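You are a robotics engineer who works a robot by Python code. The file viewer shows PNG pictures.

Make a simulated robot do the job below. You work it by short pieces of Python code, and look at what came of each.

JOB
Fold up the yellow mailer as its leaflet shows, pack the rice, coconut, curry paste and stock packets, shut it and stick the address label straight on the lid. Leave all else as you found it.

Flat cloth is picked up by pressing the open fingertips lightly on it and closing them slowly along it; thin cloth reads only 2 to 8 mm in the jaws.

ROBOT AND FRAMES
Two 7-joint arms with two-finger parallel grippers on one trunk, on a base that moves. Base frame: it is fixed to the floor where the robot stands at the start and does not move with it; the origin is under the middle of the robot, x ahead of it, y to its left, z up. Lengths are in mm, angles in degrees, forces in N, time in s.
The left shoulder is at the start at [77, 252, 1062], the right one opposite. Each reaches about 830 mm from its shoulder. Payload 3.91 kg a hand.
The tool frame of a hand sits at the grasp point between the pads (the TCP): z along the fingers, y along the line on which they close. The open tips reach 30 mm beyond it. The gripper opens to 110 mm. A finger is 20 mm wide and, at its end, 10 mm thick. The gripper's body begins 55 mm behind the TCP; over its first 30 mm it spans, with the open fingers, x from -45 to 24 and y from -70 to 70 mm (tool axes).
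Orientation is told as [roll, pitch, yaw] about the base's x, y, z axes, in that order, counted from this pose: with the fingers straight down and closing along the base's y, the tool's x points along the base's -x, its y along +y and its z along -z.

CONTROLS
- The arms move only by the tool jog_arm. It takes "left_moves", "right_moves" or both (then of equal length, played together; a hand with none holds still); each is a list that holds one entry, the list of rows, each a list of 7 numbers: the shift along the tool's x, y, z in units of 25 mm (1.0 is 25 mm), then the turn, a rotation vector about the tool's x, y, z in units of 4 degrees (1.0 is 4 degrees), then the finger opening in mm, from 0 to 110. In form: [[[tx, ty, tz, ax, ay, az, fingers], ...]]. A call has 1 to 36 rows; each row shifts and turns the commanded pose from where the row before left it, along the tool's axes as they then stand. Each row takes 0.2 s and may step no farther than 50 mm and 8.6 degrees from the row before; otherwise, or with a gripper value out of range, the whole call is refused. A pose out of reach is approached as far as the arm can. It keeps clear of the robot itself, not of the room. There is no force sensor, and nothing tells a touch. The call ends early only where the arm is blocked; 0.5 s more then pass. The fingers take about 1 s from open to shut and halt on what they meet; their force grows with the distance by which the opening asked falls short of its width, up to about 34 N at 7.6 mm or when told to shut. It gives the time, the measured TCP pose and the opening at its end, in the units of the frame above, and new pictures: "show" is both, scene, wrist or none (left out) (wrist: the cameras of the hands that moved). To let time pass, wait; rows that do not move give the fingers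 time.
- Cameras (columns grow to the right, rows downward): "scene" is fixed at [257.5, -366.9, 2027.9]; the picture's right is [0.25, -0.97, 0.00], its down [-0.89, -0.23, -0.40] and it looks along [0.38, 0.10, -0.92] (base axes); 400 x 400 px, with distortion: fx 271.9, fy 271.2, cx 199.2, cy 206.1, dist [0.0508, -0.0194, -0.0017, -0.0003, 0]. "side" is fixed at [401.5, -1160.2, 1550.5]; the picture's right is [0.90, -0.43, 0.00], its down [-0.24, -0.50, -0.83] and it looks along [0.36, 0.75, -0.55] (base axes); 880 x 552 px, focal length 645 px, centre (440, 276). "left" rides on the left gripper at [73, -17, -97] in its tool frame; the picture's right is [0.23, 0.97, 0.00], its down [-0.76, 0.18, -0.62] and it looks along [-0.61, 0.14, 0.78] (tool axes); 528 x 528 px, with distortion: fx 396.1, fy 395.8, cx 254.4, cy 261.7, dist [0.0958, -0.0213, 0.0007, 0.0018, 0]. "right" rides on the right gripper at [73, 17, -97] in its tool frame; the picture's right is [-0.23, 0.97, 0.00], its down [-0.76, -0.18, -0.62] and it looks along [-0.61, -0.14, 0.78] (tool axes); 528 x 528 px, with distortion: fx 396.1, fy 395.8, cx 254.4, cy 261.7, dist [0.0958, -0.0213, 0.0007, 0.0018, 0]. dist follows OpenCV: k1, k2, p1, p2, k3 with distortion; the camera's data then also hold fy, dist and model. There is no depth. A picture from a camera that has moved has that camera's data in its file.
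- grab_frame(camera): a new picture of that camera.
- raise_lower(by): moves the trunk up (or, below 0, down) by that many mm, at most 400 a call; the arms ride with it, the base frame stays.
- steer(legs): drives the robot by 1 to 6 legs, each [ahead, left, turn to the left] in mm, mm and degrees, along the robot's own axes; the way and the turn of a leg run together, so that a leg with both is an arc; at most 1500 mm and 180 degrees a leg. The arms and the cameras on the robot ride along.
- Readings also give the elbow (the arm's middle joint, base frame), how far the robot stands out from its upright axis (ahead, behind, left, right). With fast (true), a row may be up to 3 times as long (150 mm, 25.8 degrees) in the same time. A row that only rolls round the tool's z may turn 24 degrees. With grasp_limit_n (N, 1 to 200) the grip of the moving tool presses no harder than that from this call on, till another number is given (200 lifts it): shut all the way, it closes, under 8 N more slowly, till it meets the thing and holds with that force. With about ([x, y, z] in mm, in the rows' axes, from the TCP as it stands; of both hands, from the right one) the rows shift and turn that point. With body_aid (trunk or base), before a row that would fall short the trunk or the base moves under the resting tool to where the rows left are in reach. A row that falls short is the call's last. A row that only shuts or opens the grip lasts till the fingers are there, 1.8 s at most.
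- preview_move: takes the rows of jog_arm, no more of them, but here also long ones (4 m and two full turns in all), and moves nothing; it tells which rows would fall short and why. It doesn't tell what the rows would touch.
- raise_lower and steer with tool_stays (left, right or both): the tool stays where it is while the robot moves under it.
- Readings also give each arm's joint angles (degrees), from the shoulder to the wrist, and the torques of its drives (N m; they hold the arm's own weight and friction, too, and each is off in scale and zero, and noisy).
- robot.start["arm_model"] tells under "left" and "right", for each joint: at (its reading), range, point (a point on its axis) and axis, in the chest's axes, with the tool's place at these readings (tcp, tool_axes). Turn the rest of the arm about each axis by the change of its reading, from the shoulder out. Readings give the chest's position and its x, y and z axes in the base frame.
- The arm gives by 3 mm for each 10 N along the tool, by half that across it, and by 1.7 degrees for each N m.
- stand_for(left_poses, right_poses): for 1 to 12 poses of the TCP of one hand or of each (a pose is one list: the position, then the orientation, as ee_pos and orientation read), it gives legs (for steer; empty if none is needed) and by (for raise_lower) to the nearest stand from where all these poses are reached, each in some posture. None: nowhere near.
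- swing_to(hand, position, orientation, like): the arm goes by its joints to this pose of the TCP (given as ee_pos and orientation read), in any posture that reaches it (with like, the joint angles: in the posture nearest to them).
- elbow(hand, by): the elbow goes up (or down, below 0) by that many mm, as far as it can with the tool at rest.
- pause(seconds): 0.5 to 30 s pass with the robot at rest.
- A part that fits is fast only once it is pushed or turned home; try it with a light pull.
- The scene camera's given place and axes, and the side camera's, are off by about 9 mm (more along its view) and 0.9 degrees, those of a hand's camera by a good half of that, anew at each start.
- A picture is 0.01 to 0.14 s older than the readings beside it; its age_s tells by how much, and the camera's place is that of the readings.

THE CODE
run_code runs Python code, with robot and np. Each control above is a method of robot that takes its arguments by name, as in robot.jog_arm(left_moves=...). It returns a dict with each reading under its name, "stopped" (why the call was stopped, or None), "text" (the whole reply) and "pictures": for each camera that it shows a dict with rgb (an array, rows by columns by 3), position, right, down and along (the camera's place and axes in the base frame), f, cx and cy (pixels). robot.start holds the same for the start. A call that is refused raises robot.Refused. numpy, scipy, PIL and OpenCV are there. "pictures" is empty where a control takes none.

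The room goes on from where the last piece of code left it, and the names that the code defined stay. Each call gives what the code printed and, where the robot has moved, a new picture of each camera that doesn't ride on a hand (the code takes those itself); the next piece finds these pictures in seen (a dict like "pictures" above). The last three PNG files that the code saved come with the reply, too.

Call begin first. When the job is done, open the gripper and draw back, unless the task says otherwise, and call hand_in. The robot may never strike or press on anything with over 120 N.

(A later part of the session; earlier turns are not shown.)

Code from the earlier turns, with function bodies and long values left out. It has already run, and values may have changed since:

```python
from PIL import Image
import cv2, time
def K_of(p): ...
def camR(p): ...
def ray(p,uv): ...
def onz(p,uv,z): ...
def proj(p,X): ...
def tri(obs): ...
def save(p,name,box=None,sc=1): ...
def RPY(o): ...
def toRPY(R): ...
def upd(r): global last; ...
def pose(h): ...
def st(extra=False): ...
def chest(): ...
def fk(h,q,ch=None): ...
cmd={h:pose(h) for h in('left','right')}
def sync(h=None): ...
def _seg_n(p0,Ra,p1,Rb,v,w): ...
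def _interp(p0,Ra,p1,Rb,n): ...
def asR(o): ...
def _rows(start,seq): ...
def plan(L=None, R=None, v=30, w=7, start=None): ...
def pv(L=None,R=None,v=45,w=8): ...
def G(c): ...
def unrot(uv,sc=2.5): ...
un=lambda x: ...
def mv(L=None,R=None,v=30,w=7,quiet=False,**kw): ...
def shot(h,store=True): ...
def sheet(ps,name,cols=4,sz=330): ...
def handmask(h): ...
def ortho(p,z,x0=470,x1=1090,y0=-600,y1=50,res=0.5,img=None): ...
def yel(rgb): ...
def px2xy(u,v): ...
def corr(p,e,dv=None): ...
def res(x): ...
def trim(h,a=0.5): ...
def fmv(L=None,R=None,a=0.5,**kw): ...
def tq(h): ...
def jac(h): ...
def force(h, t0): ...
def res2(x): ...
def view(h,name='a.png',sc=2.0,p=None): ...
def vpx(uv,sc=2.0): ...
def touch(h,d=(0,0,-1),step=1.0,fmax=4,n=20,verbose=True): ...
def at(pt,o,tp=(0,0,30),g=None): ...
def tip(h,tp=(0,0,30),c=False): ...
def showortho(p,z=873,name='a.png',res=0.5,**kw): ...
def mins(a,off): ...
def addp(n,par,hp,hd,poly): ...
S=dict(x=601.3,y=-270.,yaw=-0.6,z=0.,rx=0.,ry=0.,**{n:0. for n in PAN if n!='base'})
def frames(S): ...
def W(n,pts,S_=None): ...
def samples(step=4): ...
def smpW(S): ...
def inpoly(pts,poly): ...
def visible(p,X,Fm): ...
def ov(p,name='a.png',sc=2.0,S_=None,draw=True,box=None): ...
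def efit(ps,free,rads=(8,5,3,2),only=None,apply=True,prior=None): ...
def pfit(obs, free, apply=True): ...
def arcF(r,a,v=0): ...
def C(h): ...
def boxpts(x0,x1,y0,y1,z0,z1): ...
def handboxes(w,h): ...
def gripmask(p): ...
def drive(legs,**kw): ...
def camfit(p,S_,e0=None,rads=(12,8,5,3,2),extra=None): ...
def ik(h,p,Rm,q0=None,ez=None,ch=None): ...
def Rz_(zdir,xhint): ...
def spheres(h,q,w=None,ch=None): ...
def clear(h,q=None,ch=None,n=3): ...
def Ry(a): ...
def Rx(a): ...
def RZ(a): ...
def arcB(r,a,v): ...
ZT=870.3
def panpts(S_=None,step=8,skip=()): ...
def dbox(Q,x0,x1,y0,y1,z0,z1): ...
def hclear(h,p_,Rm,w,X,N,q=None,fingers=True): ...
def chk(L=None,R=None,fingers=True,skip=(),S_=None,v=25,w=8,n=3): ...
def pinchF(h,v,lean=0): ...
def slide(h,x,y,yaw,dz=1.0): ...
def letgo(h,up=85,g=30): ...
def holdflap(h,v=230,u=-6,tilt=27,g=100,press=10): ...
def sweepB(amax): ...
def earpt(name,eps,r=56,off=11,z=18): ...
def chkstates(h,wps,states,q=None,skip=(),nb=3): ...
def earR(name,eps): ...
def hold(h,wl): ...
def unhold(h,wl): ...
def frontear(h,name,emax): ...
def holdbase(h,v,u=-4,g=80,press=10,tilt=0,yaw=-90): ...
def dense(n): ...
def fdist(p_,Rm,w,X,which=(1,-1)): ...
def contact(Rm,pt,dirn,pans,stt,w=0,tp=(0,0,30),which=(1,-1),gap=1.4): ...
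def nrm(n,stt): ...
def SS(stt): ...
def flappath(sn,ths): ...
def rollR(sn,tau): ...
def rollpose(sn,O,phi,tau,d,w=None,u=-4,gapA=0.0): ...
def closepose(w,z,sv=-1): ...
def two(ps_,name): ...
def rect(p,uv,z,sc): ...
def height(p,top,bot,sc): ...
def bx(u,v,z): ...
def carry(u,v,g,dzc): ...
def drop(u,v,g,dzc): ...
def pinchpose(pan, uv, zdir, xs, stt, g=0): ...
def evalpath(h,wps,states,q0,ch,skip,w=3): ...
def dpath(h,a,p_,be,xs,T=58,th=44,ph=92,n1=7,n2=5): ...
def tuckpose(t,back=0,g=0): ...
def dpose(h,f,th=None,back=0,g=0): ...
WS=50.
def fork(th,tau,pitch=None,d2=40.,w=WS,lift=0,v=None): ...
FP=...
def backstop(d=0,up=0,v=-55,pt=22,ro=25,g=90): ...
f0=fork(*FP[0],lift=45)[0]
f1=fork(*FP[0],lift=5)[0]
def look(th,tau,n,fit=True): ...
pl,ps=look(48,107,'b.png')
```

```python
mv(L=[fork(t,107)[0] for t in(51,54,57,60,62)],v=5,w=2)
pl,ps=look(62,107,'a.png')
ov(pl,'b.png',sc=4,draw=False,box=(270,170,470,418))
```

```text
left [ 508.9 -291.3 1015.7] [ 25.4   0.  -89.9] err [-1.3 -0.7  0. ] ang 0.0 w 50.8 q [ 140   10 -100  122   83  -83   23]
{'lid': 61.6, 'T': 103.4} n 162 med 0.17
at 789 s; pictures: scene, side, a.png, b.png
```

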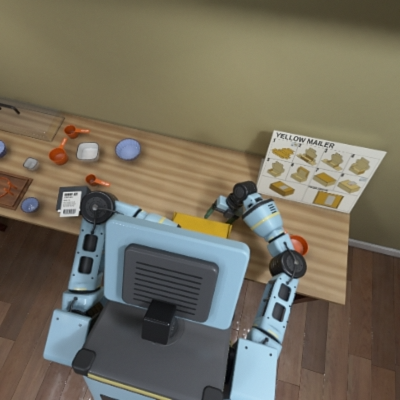

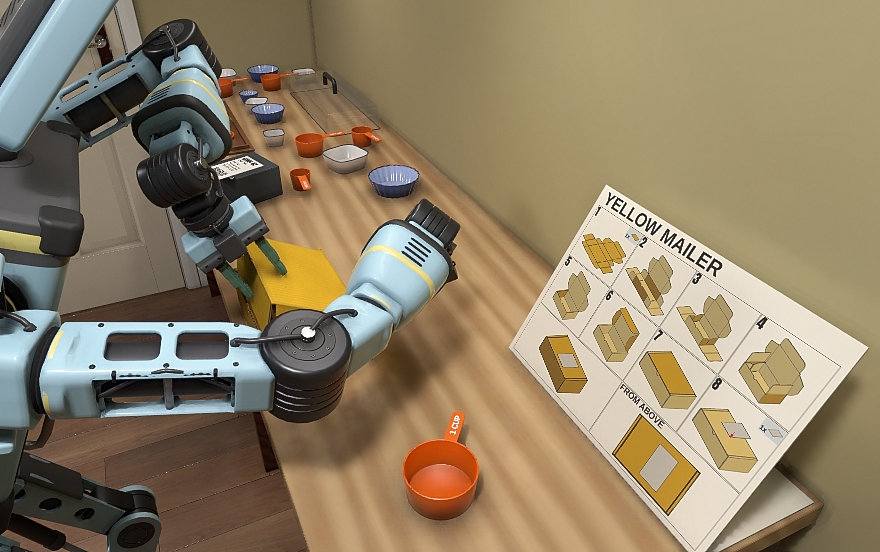

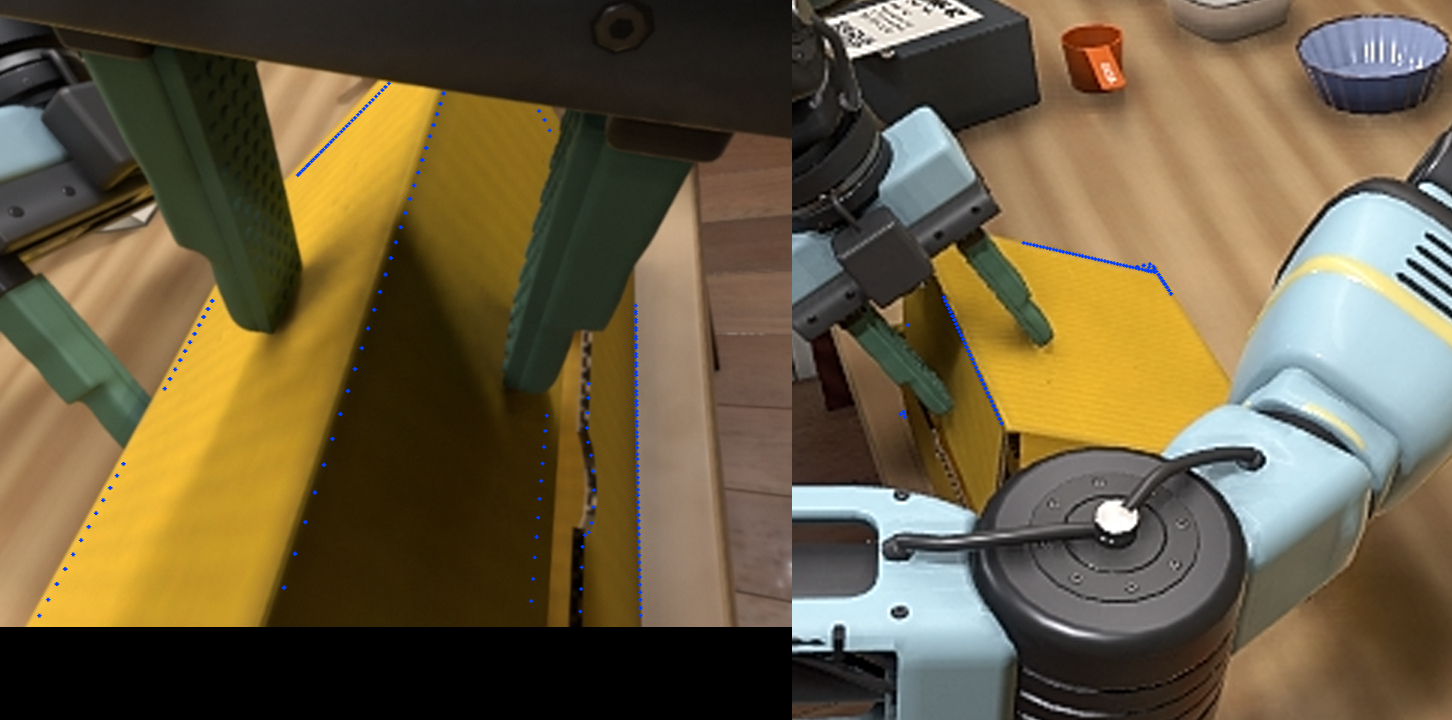

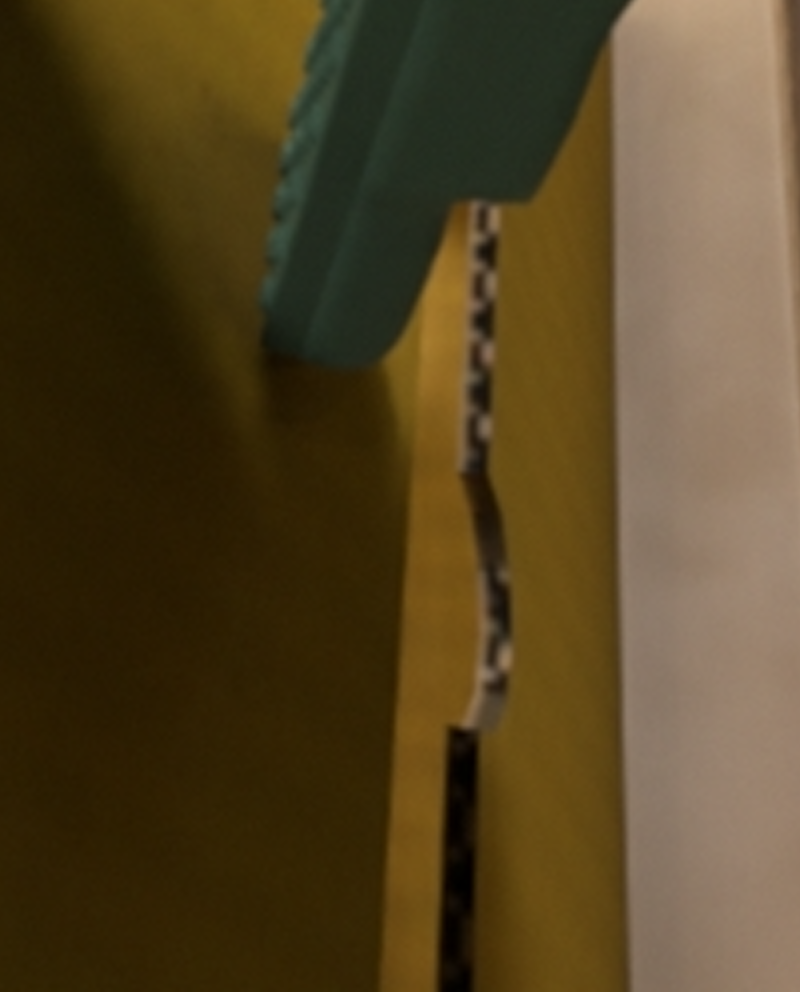

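```python
mv(L=[fork(t,107)[0] for t in(64,66)],v=3,w=1.5)
pl=C('left');a_=ov(pl,None,sc=3,draw=False,box=(270,170,470,418))
mv(L=[fork(t,107)[0] for t in(68,70,71)],v=3,w=1.5)
pl,ps=look(71,105,'a.png')
b_=ov(pl,None,sc=3,draw=False,box=(270,170,470,418));Image.fromarray(np.hstack([np.array(a_),np.array(b_)])).save('b.png')
```

```text
left [ 505.1 -293.  1006.9] [ 29.4   0.  -90. ] err [-0.5 -2.4  0.9] ang 0.1 w 50.8 q [ 140    8 -102  124   78  -84   28]
left [ 500.  -291.4  994.5] [ 34.4  -0.1 -90.1] err [-0.8 -0.8  1. ] ang 0.2 w 50.8 q [ 140    6 -104  127   72  -85   34]
{'lid': 70.2, 'T': 102.1} n 155 med 0.44
at 792 s; pictures: scene, side, a.png, b.png
```

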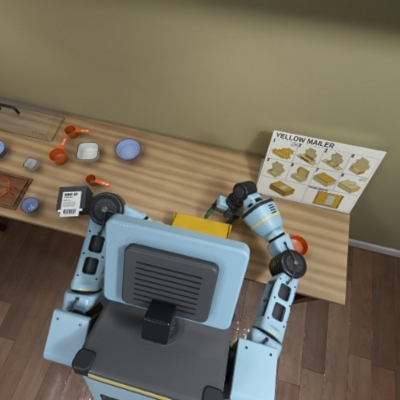

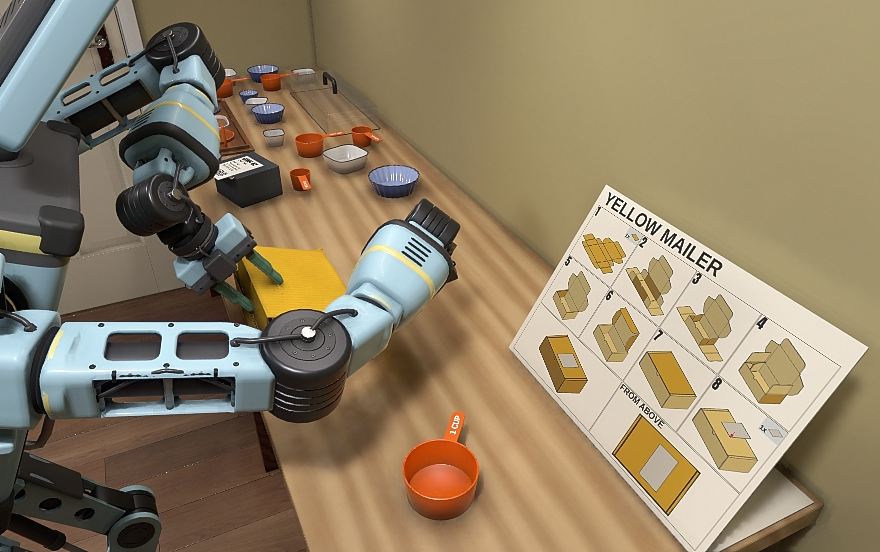

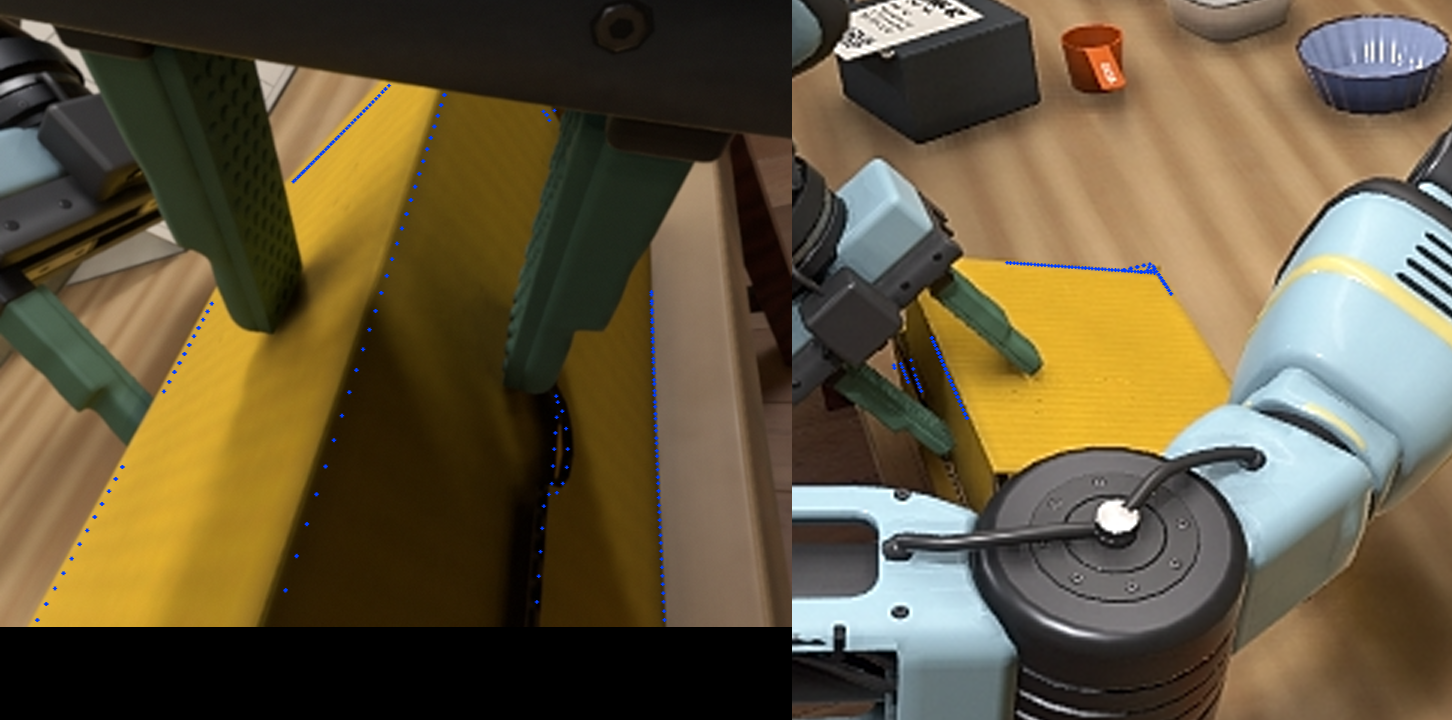

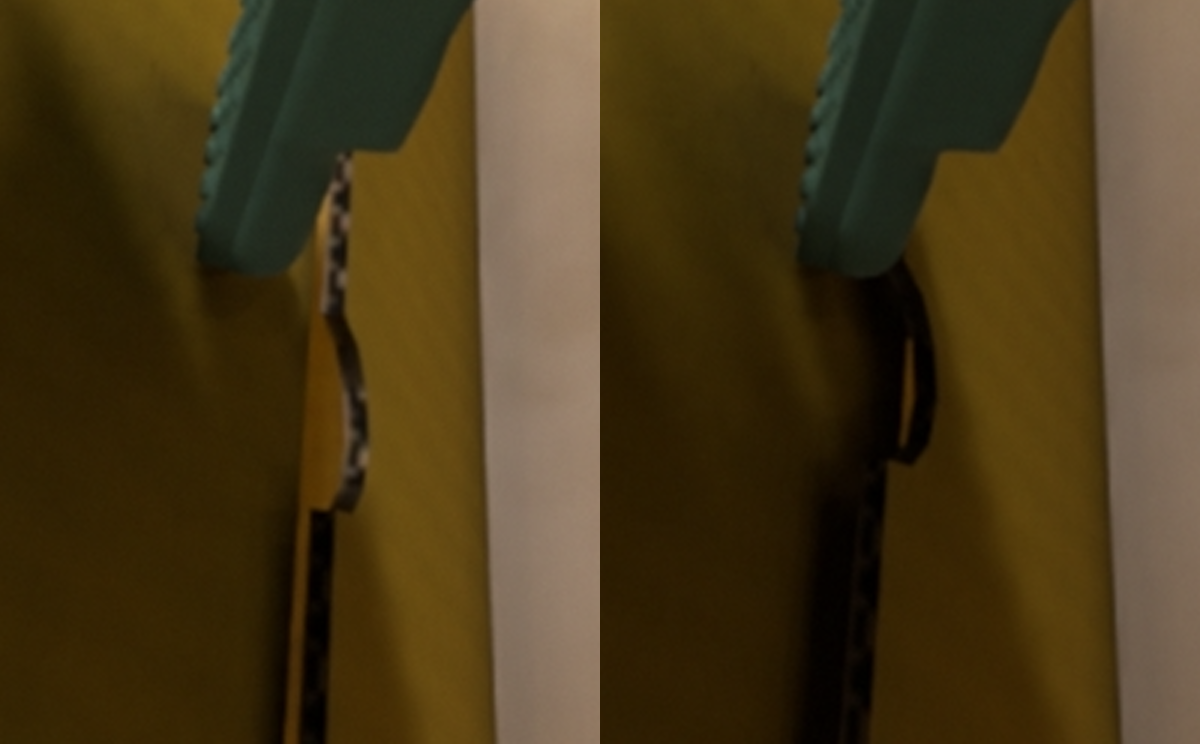

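```python
S.update(lid=71)
P1=cmd['left'][0]+cmd['left'][1]@[0,WS/2,30];Fm=frames(S);loc=Fm['lid'][0].T@(P1-Fm['lid'][1]);print(loc)
def push1(th,pitch,dz=0):
    S2=dict(S);S2['lid']=th;Fm=frames(S2);P_=Fm['lid'][0]@loc+Fm['lid'][1]+[0,0,dz]
    return at(P_,RZ(S['yaw'])@Ry(pitch)@RPY([0,0,-90]),(0,WS/2,30),WS)
mv(L=[push1(71,p_) for p_ in(-28,-22,-16,-10)],v=4,w=2)
pl=C('left');ov(pl,'a.png',sc=1.5,draw=False)
mv(L=[push1(t,p_) for t,p_ in((74,-8),(77,-6),(80,-4),(83,-2))],v=3,w=2)
pl,ps=look(83,96,'b.png',fit=False)
```

```text
[266.7 -15.   -1.4]
left [ 508.8 -292.7 1009.7] [ 10.    0.  -89.9] err [ 0.2 -2.1  1.6] ang 0.0 w 50.1 q [135  12 -97 114  96 -82  12]
left [ 506.6 -291.8  990.9] [  2.3   0.  -89.8] err [-0.2 -1.2  2.2] ang 0.3 w 50.1 q [131  12 -97 110 100 -82   7]
at 797 s; pictures: scene, side, a.png, b.png
```

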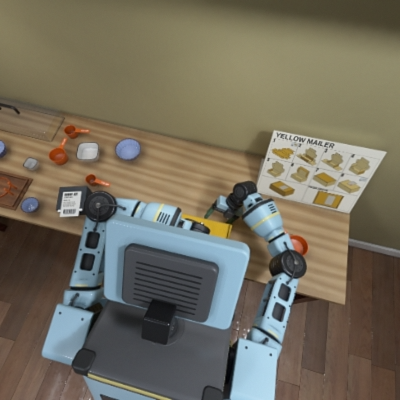

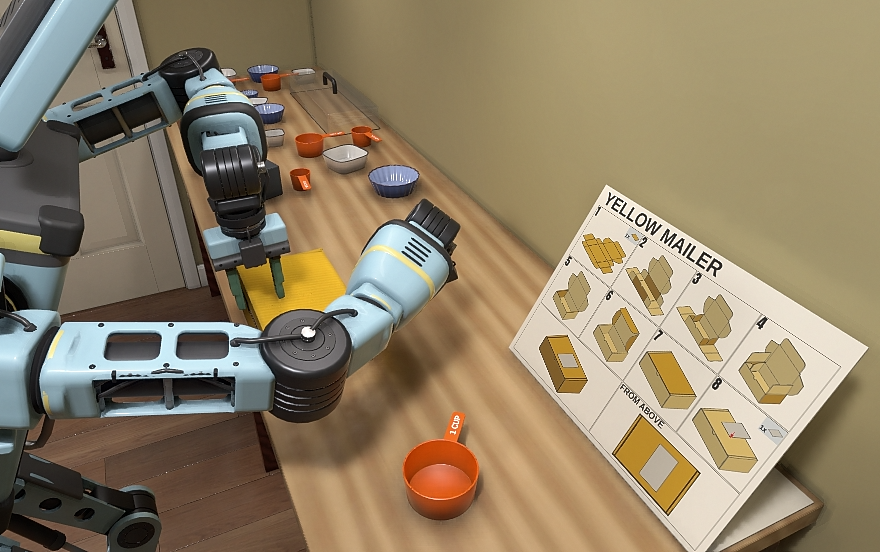

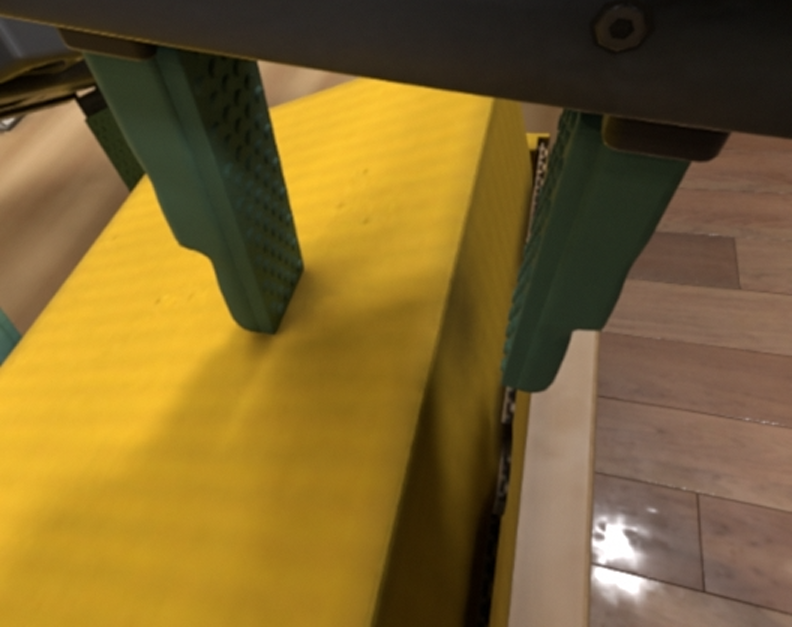

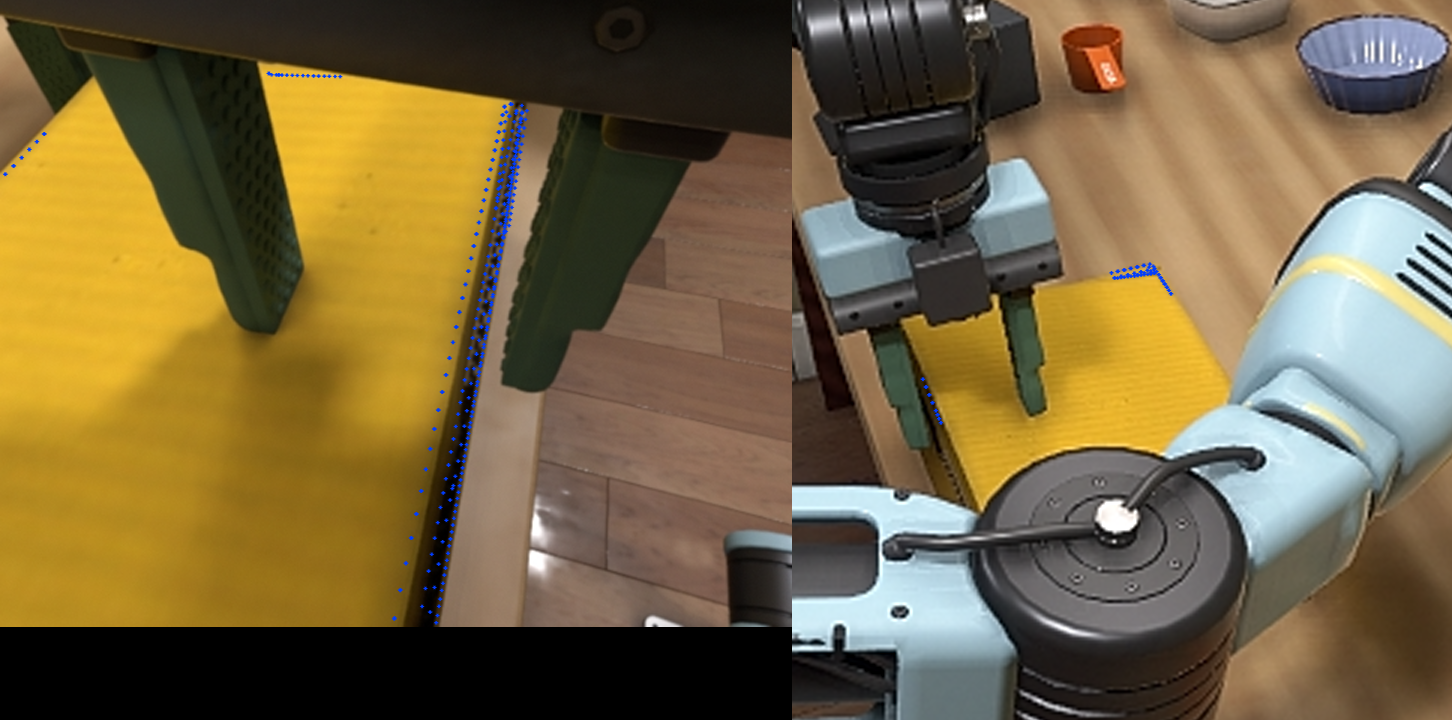

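```python
mv(L=[push1(t,p_) for t,p_ in((85,0),(87,2))],v=3,w=2)
t0=tq('left')
for t in(88.5,90,91,92):
    mv(L=push1(t,2),v=2,quiet=True);p_,Rm=pose('left');print(t,p_+Rm@[0,WS/2,30],p_-cmd['left'][0],force('left',t0))
pl,ps=look(90,90,'b.png',fit=False)
```

```text
left [ 508.1 -292.2  984.7] [ -1.7   0.1 -89.9] err [-0.  -1.6  2.2] ang 0.3 w 50.1 q [129  12 -96 108 102 -83   4]
88.5 [ 532.4 -290.5  949.2] [0.3 0.  0.4] [0.1 0.8 0.8]
90 [ 532.1 -291.2  946.1] [ 0.1 -0.7  0.2] [-0.   1.3  0.4]
91 [ 533.  -291.4  945.5] [ 0.9 -0.9  1.6] [-0.   1.3  1.1]
92 [ 532.7 -292.1  943.8] [ 0.6 -1.6  1.9] [ 0.1  1.4 -0.1]
at 800 s; pictures: scene, side, b.png
```

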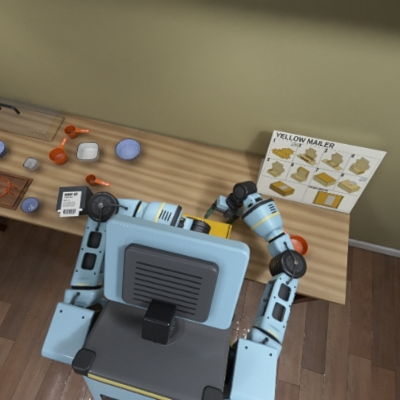

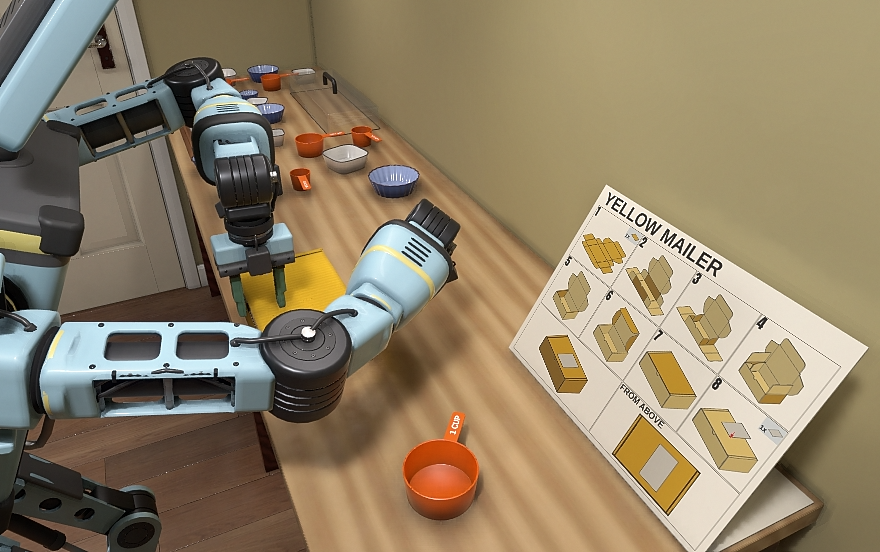

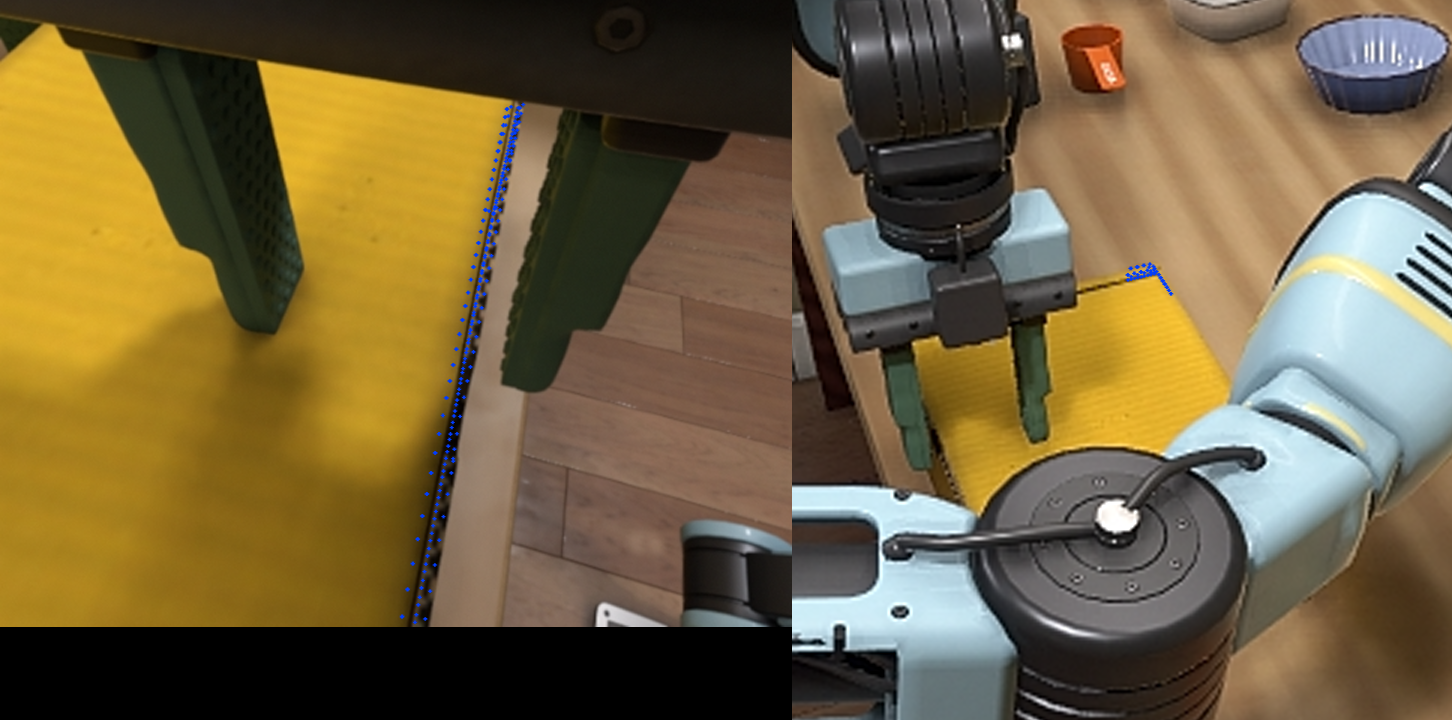

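```python
for t in(93,94,95):
    mv(L=push1(t,2),v=2,quiet=True);p_,Rm=pose('left');f=force('left',t0);print(t,p_+Rm@[0,WS/2,30],p_-cmd['left'][0],f)
    if abs(f[2])>4 or (p_-cmd['left'][0])[2]>4: break
pl0=C('left')
mv(L=(cmd['left'][0]+[0,0,25],),v=4,quiet=True);upd(robot.pause(seconds=1.5))
fmv(R=backstop(25,0),v=10,quiet=True)
fmv(L=([520,-230,1060],[0,0,-90],100),R=backstop(35,110),v=20)
pl,pr,ps=C('left'),C('right'),C('side')
efit([pl,pr,ps],['x','y','yaw','lid'],rads=(6,4,3,2),apply=False)
ov(pl,'a.png',sc=1.8,draw=False);ov(pr,'b.png',sc=1.8,draw=False);ov(pl0,'c.png',sc=1.5,draw=False)
```

```text
93 [ 532.6 -292.   942.1] [ 0.4 -1.5  2.2] [0.  1.7 3.7]
94 [ 532.8 -292.1  942. ] [ 0.4 -1.5  4. ] [-2.7  1.5  7.8]
left [ 520.7 -231.  1060.5] [ -0.2   0.2 -89.9] err [ 0.7 -1.   0.5] ang 0.3 w 99.6 q [135  23 -91 111 108 -90  -1]
right [ 703.  -341.9 1041.7] [ -26.4  -19.8 -170.7] err [-0.5 -1.5 -0.1] ang 0.5 w 89.5 q [ 115   11  -72   49  110 -105 -140]
{'x': 569.1, 'y': -277.8, 'yaw': -0.4, 'lid': 90.7} n 1232 med 0.80
at 807 s; pictures: scene, side, a.png, b.png, c.png
```

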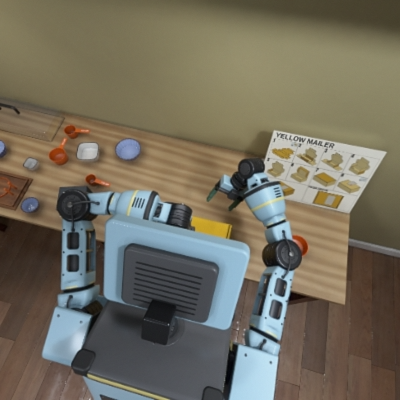

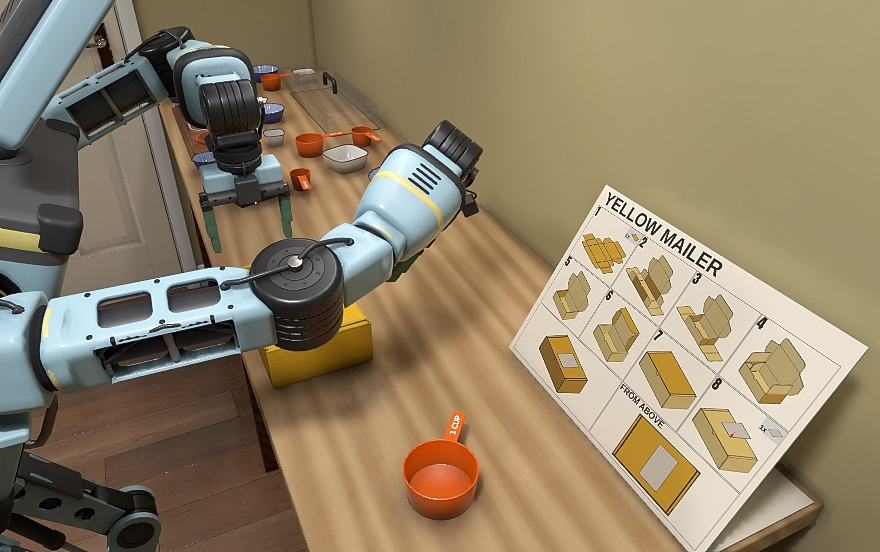

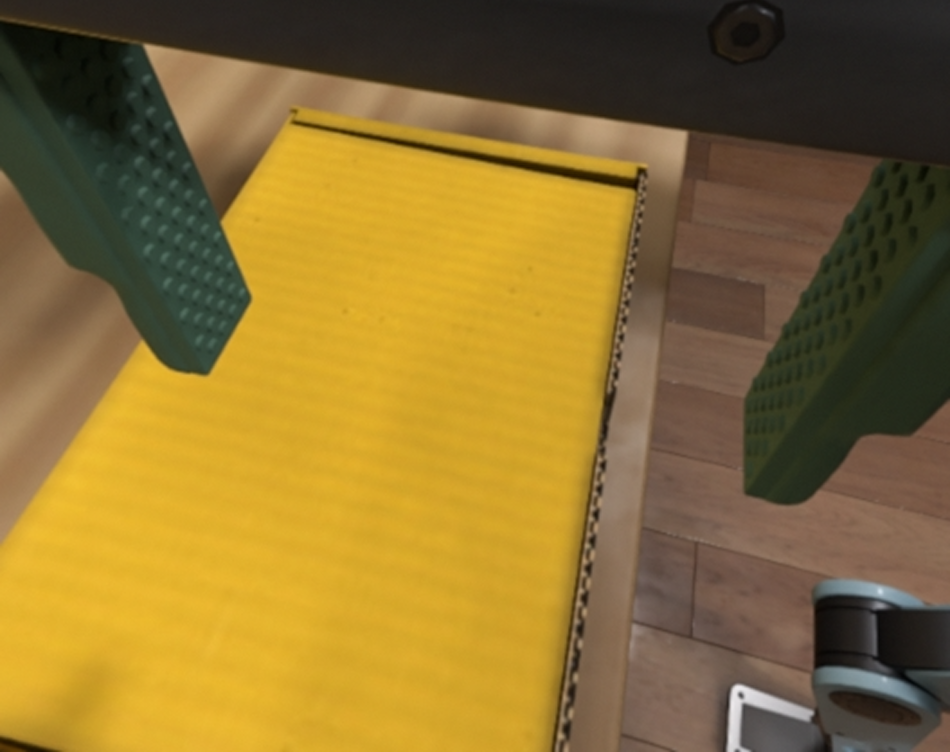

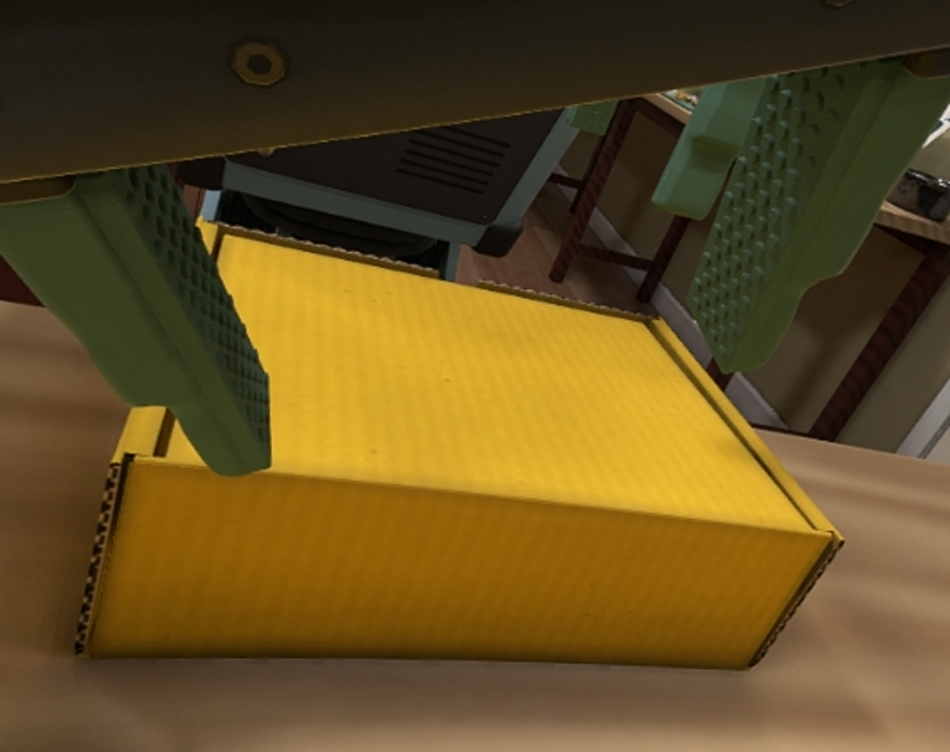

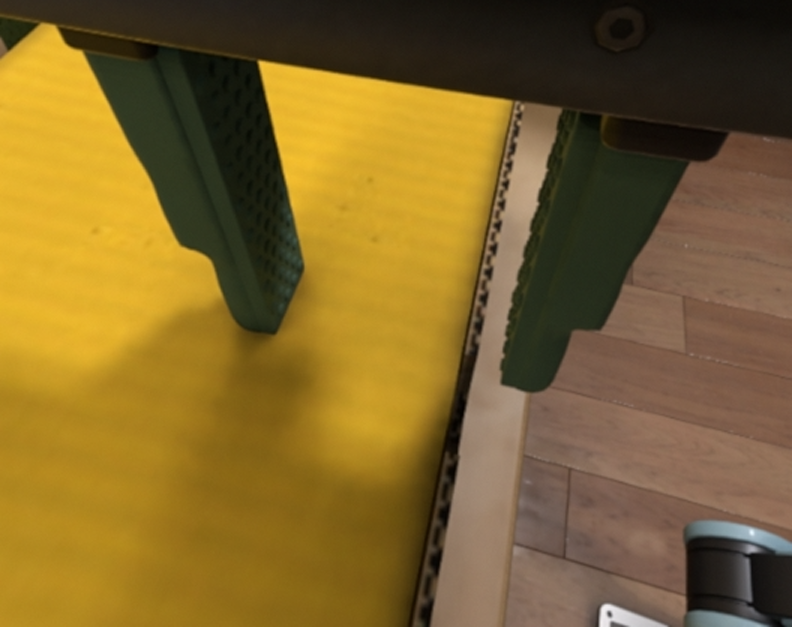

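```python
S.update(x=568.3,y=-276.8,yaw=-0.3,lid=91.3,T=89,DL=89.5,DR=89.5)
wr=[([660,-450,1080],[0,0,135],110),([640,-600,1080],[0,-15,60],110),([700,-720,1060],[0,-35,0],110)]
wl=[([520,-100,1080],[0,0,-60],110),([520,100,1080],[0,0,-20],110),([530,290,1075],[0,0,0],110)]
a=chk(L=wl,R=wr);r=pv(L=wl,R=wr)
if a>40 and 'every row' in r['text']:
    fmv(L=wl,R=wr)
    pl,pr=C('left'),C('right');ov(pl,'a.png',sc=2,draw=False);ov(pr,'b.png',sc=2,draw=False)
```

```text
left rows 26 mailer [(90, 'tip+', 'lid', 0), (90, 'tip-', 'F', 0), (93, 'tip+', 'SL', 2)] room (180, 'body', 'disp') ik 0 q [ 143   85  -98   93   93 -109    9]
right rows 26 mailer [(61, 'tip+', 'OR', 0), (80, 'fing+', 'OR', 0), (105, 'tip-', 'lid', 0)] room (148, 'cam', 'leaflet') ik 0 q [118  72 -79 100  76 -71  29]
every row is in reach
left [ 530.1  289.9 1075.4] [-0.1 -0.2  0. ] err [ 0.1 -0.1  0.4] ang 0.2 w 109.8 q [ 138   85  -93   94   93 -108    9]
right [ 700.6 -720.4 1062. ] [ -0.1 -34.9   0.3] err [ 0.6 -0.4  2. ] ang 0.3 w 109.8 q [116  71 -78 100  75 -71  29]
at 813 s; pictures: scene, side, a.png, b.png
```

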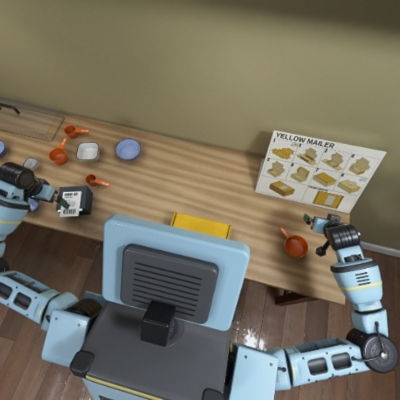

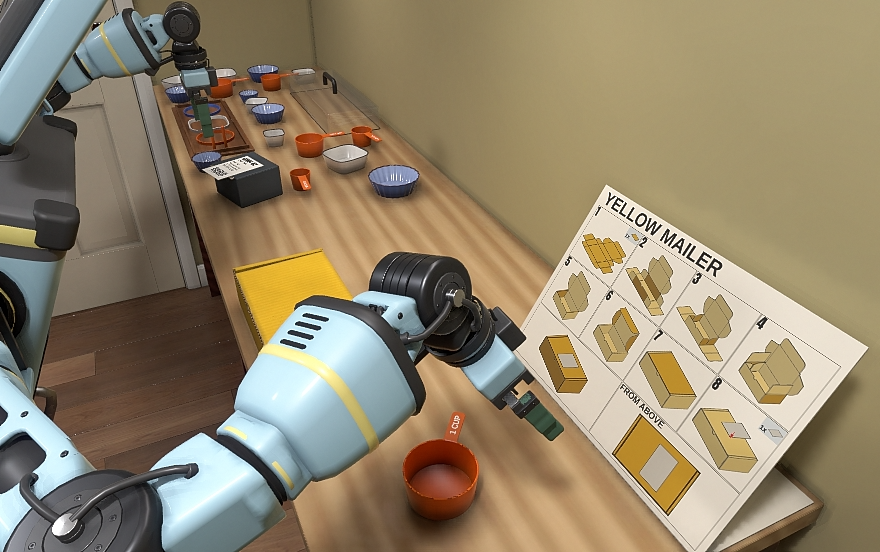

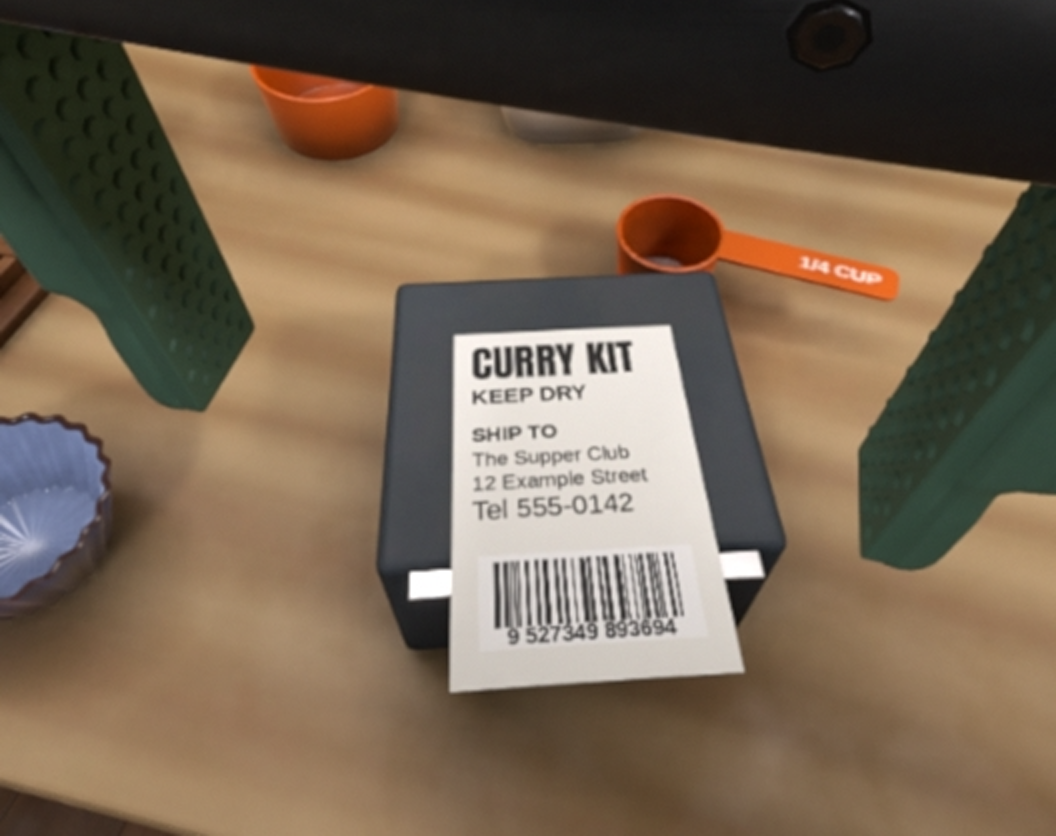

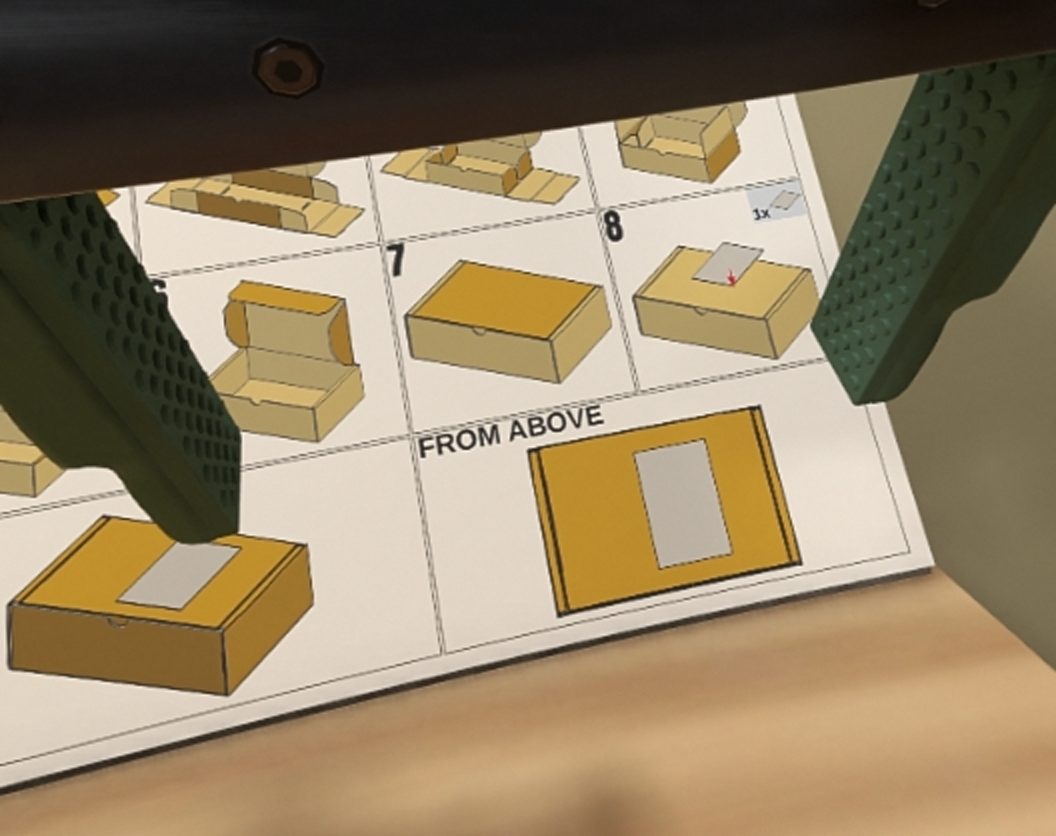

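```python
def und(p,uv):
    K,d=K_of(p);return cv2.undistortPoints(np.array(uv,float).reshape(-1,1,2),K,d).reshape(-1,2)
B_=und(pr,vpx([(528,449),(762,405),(802,564),(558,617)],2));Lq=und(pr,vpx([(633,452),(705,438),(733,554),(660,569)],2))
H_=cv2.getPerspectiveTransform(B_.astype('f4'),np.array([[80.7,125],[80.7,-125],[-80.7,-125],[-80.7,125]],'f4'))
print(cv2.perspectiveTransform(Lq.reshape(-1,1,2),H_).reshape(-1,2))
LA=pl
wr=[([600,-650,1080],[0,-10,0],110)];fmv(R=wr,quiet=True)
wl=[([560,200,1045],[0,-15,60],110)]
if chk(L=wl)>30: fmv(L=wl);LB=C('left');ov(LB,'a.png',sc=2,draw=False)
wl=[([500,300,1050],[0,-20,0],110),([470,320,1005],[0,-40,0],110)]
if chk(L=wl)>20: fmv(L=wl);LC=C('left');ov(LC,'b.png',sc=2,draw=False)
```

```text
[[ 57.9  20. ]
 [ 58.2 -57.1]
 [-58.4 -58.2]
 [-58.   17.6]]
left rows 8 mailer [(279, 'cam', 'OL', 7), (296, 'cam', 'SL', 6), (316, 'stalk', 'OL', 7)] room (161, 'body', 'disp') ik 0 q [ 135   80  -96  113   83 -101   91]
left [ 560.2  197.8 1044.7] [ -0.2 -15.2  60.3] err [ 0.2 -2.2 -0.3] ang 0.4 w 109.8 q [ 131   80  -92  113   82 -101   91]
left rows 11 mailer [(291, 'cam', 'OL', 0), (327, 'body', 'SL', 0), (327, 'stalk', 'SL', 0)] room (134, 'wrist', 'disp') ik 0 q [ 138  121 -100  118   86  -63   -3]
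left [ 470.8  320.  1004. ] [  0.  -40.   -0.1] err [ 0.8  0.  -1. ] ang 0.1 w 109.8 q [ 140  121 -100  118   86  -64   -3]
at 820 s; pictures: scene, side, a.png, b.png
```

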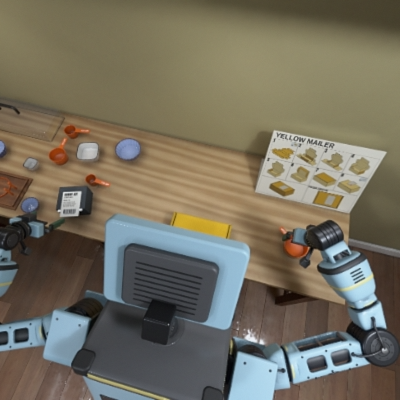

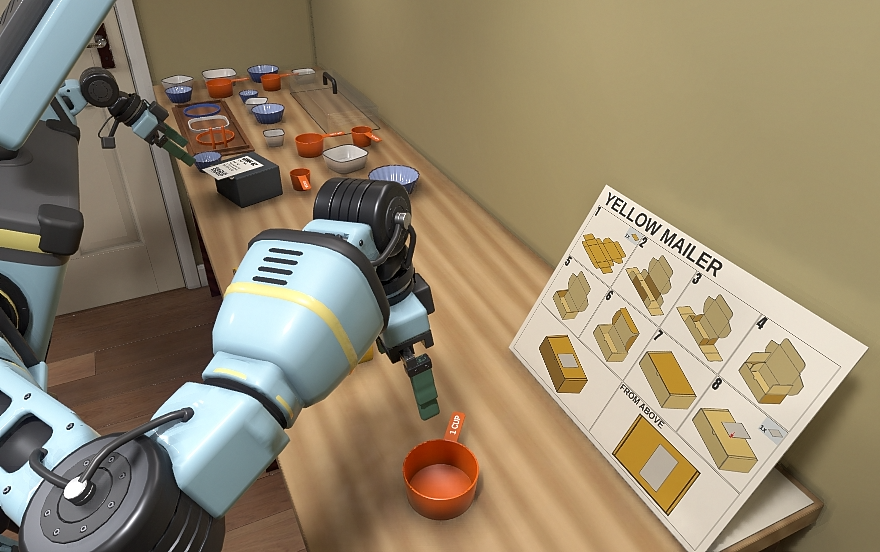

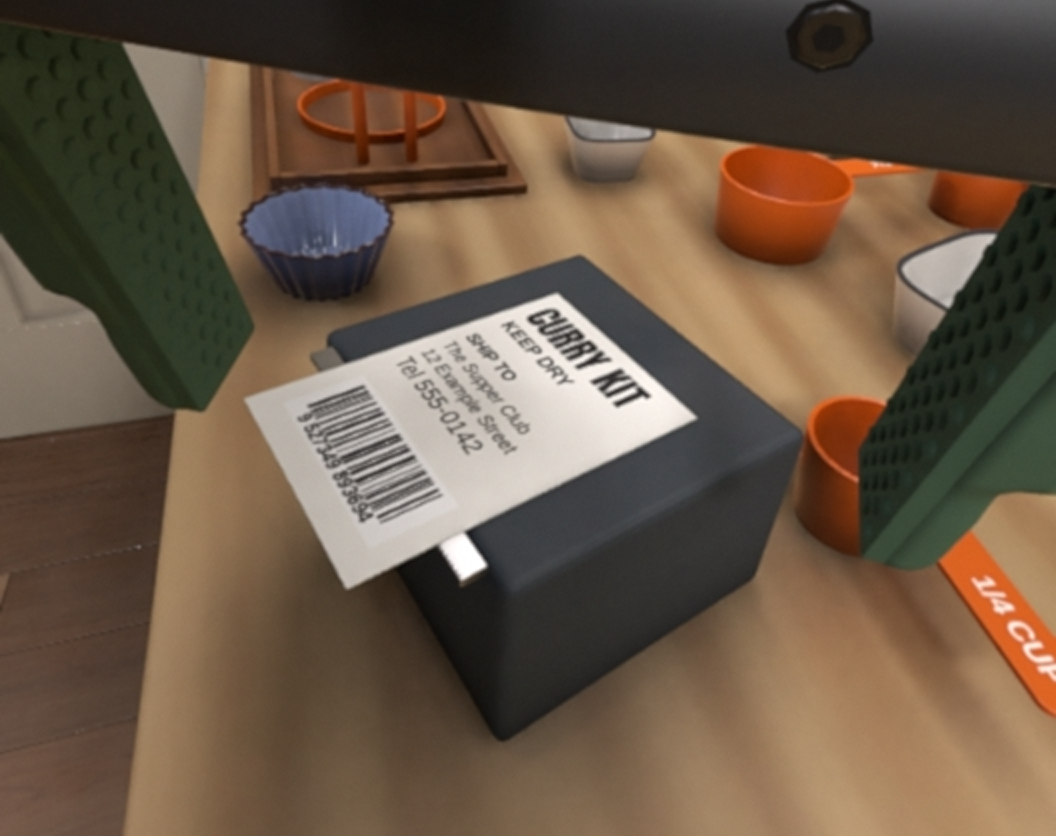

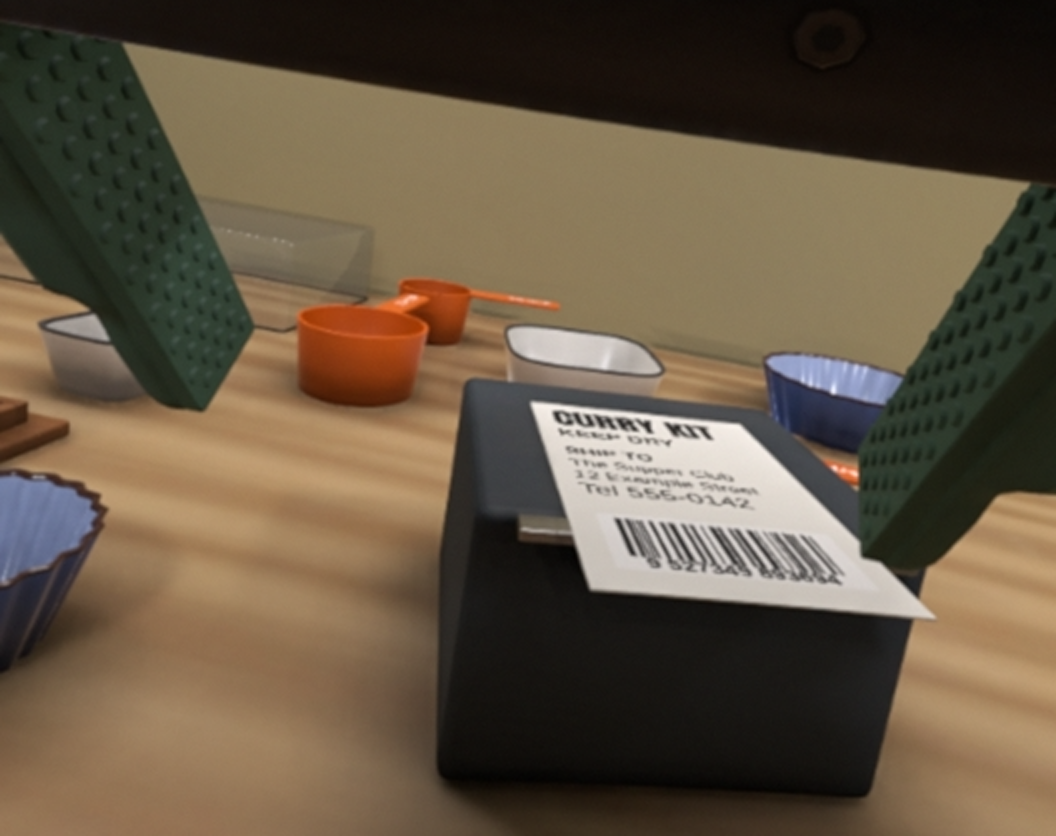

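```python
def T3(*uvs):
    return tri([(p_,vpx([u],2)[0]) for p_,u in zip((LA,LB,LC),uvs) if u is not None])
LBL=[]
for nm,uv in dict(FL=((453,335),(558,293),(530,402)),FR=((671,325),(697,418),(742,423)),NR=((744,672),(346,589),(935,618)),NL=((449,692),(245,401),(590,591))).items():
    X,e=T3(*uv);LBL.append(X);print(nm,X,np.round(e,1))
LBL=np.array(LBL);print([np.linalg.norm(LBL[i]-LBL[(i+1)%4]).round(1) for i in range(4)],[np.degrees(np.arctan2(*(LBL[(i+1)%4]-LBL[i])[[1,0]])).round(1) for i in range(4)])
print('barL front',T3((409,599),(310,355),(518,530)),'barR front',T3((764,576),(462,579),None))
print('disp bottom',onz(LC,vpx([(442,778),(870,796)],2),ZT),onz(LB,vpx([(504,740),(755,577)],2),ZT))
print('blue cup',onz(LB,vpx([(320,295)],2),ZT))
```

```text
FL [619.1 338.9 944.4] [1.6 2.6 2.3]
FR [641.1 264.8 945.6] [2.  2.7 2. ]
NR [531.5 231.5 945.1] [2.9 2.7 2.6]
NL [508.9 304.4 944.3] [1.8 2.1 2.5]
[np.float64(77.3), np.float64(114.5), np.float64(76.4), np.float64(115.5)] [np.float64(-73.5), np.float64(-163.1), np.float64(107.2), np.float64(17.4)]
barL front (array([528.7, 323.2, 943.4]), [2.6914273505751565, 2.0230174821481404, 2.517369377930073]) barR front (array([558.1, 226.7, 947.3]), [1.152123096189624, 1.3102630127657435])
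disp bottom [[532.9 333.2 870.3]
 [568.5 221.5 870.3]] [[571.7 223.3 870.3]
 [674.5 254.9 870.3]]
blue cup [[535.2 463.4 870.3]]
at 820 s; pictures: none, as the robot has not moved
```

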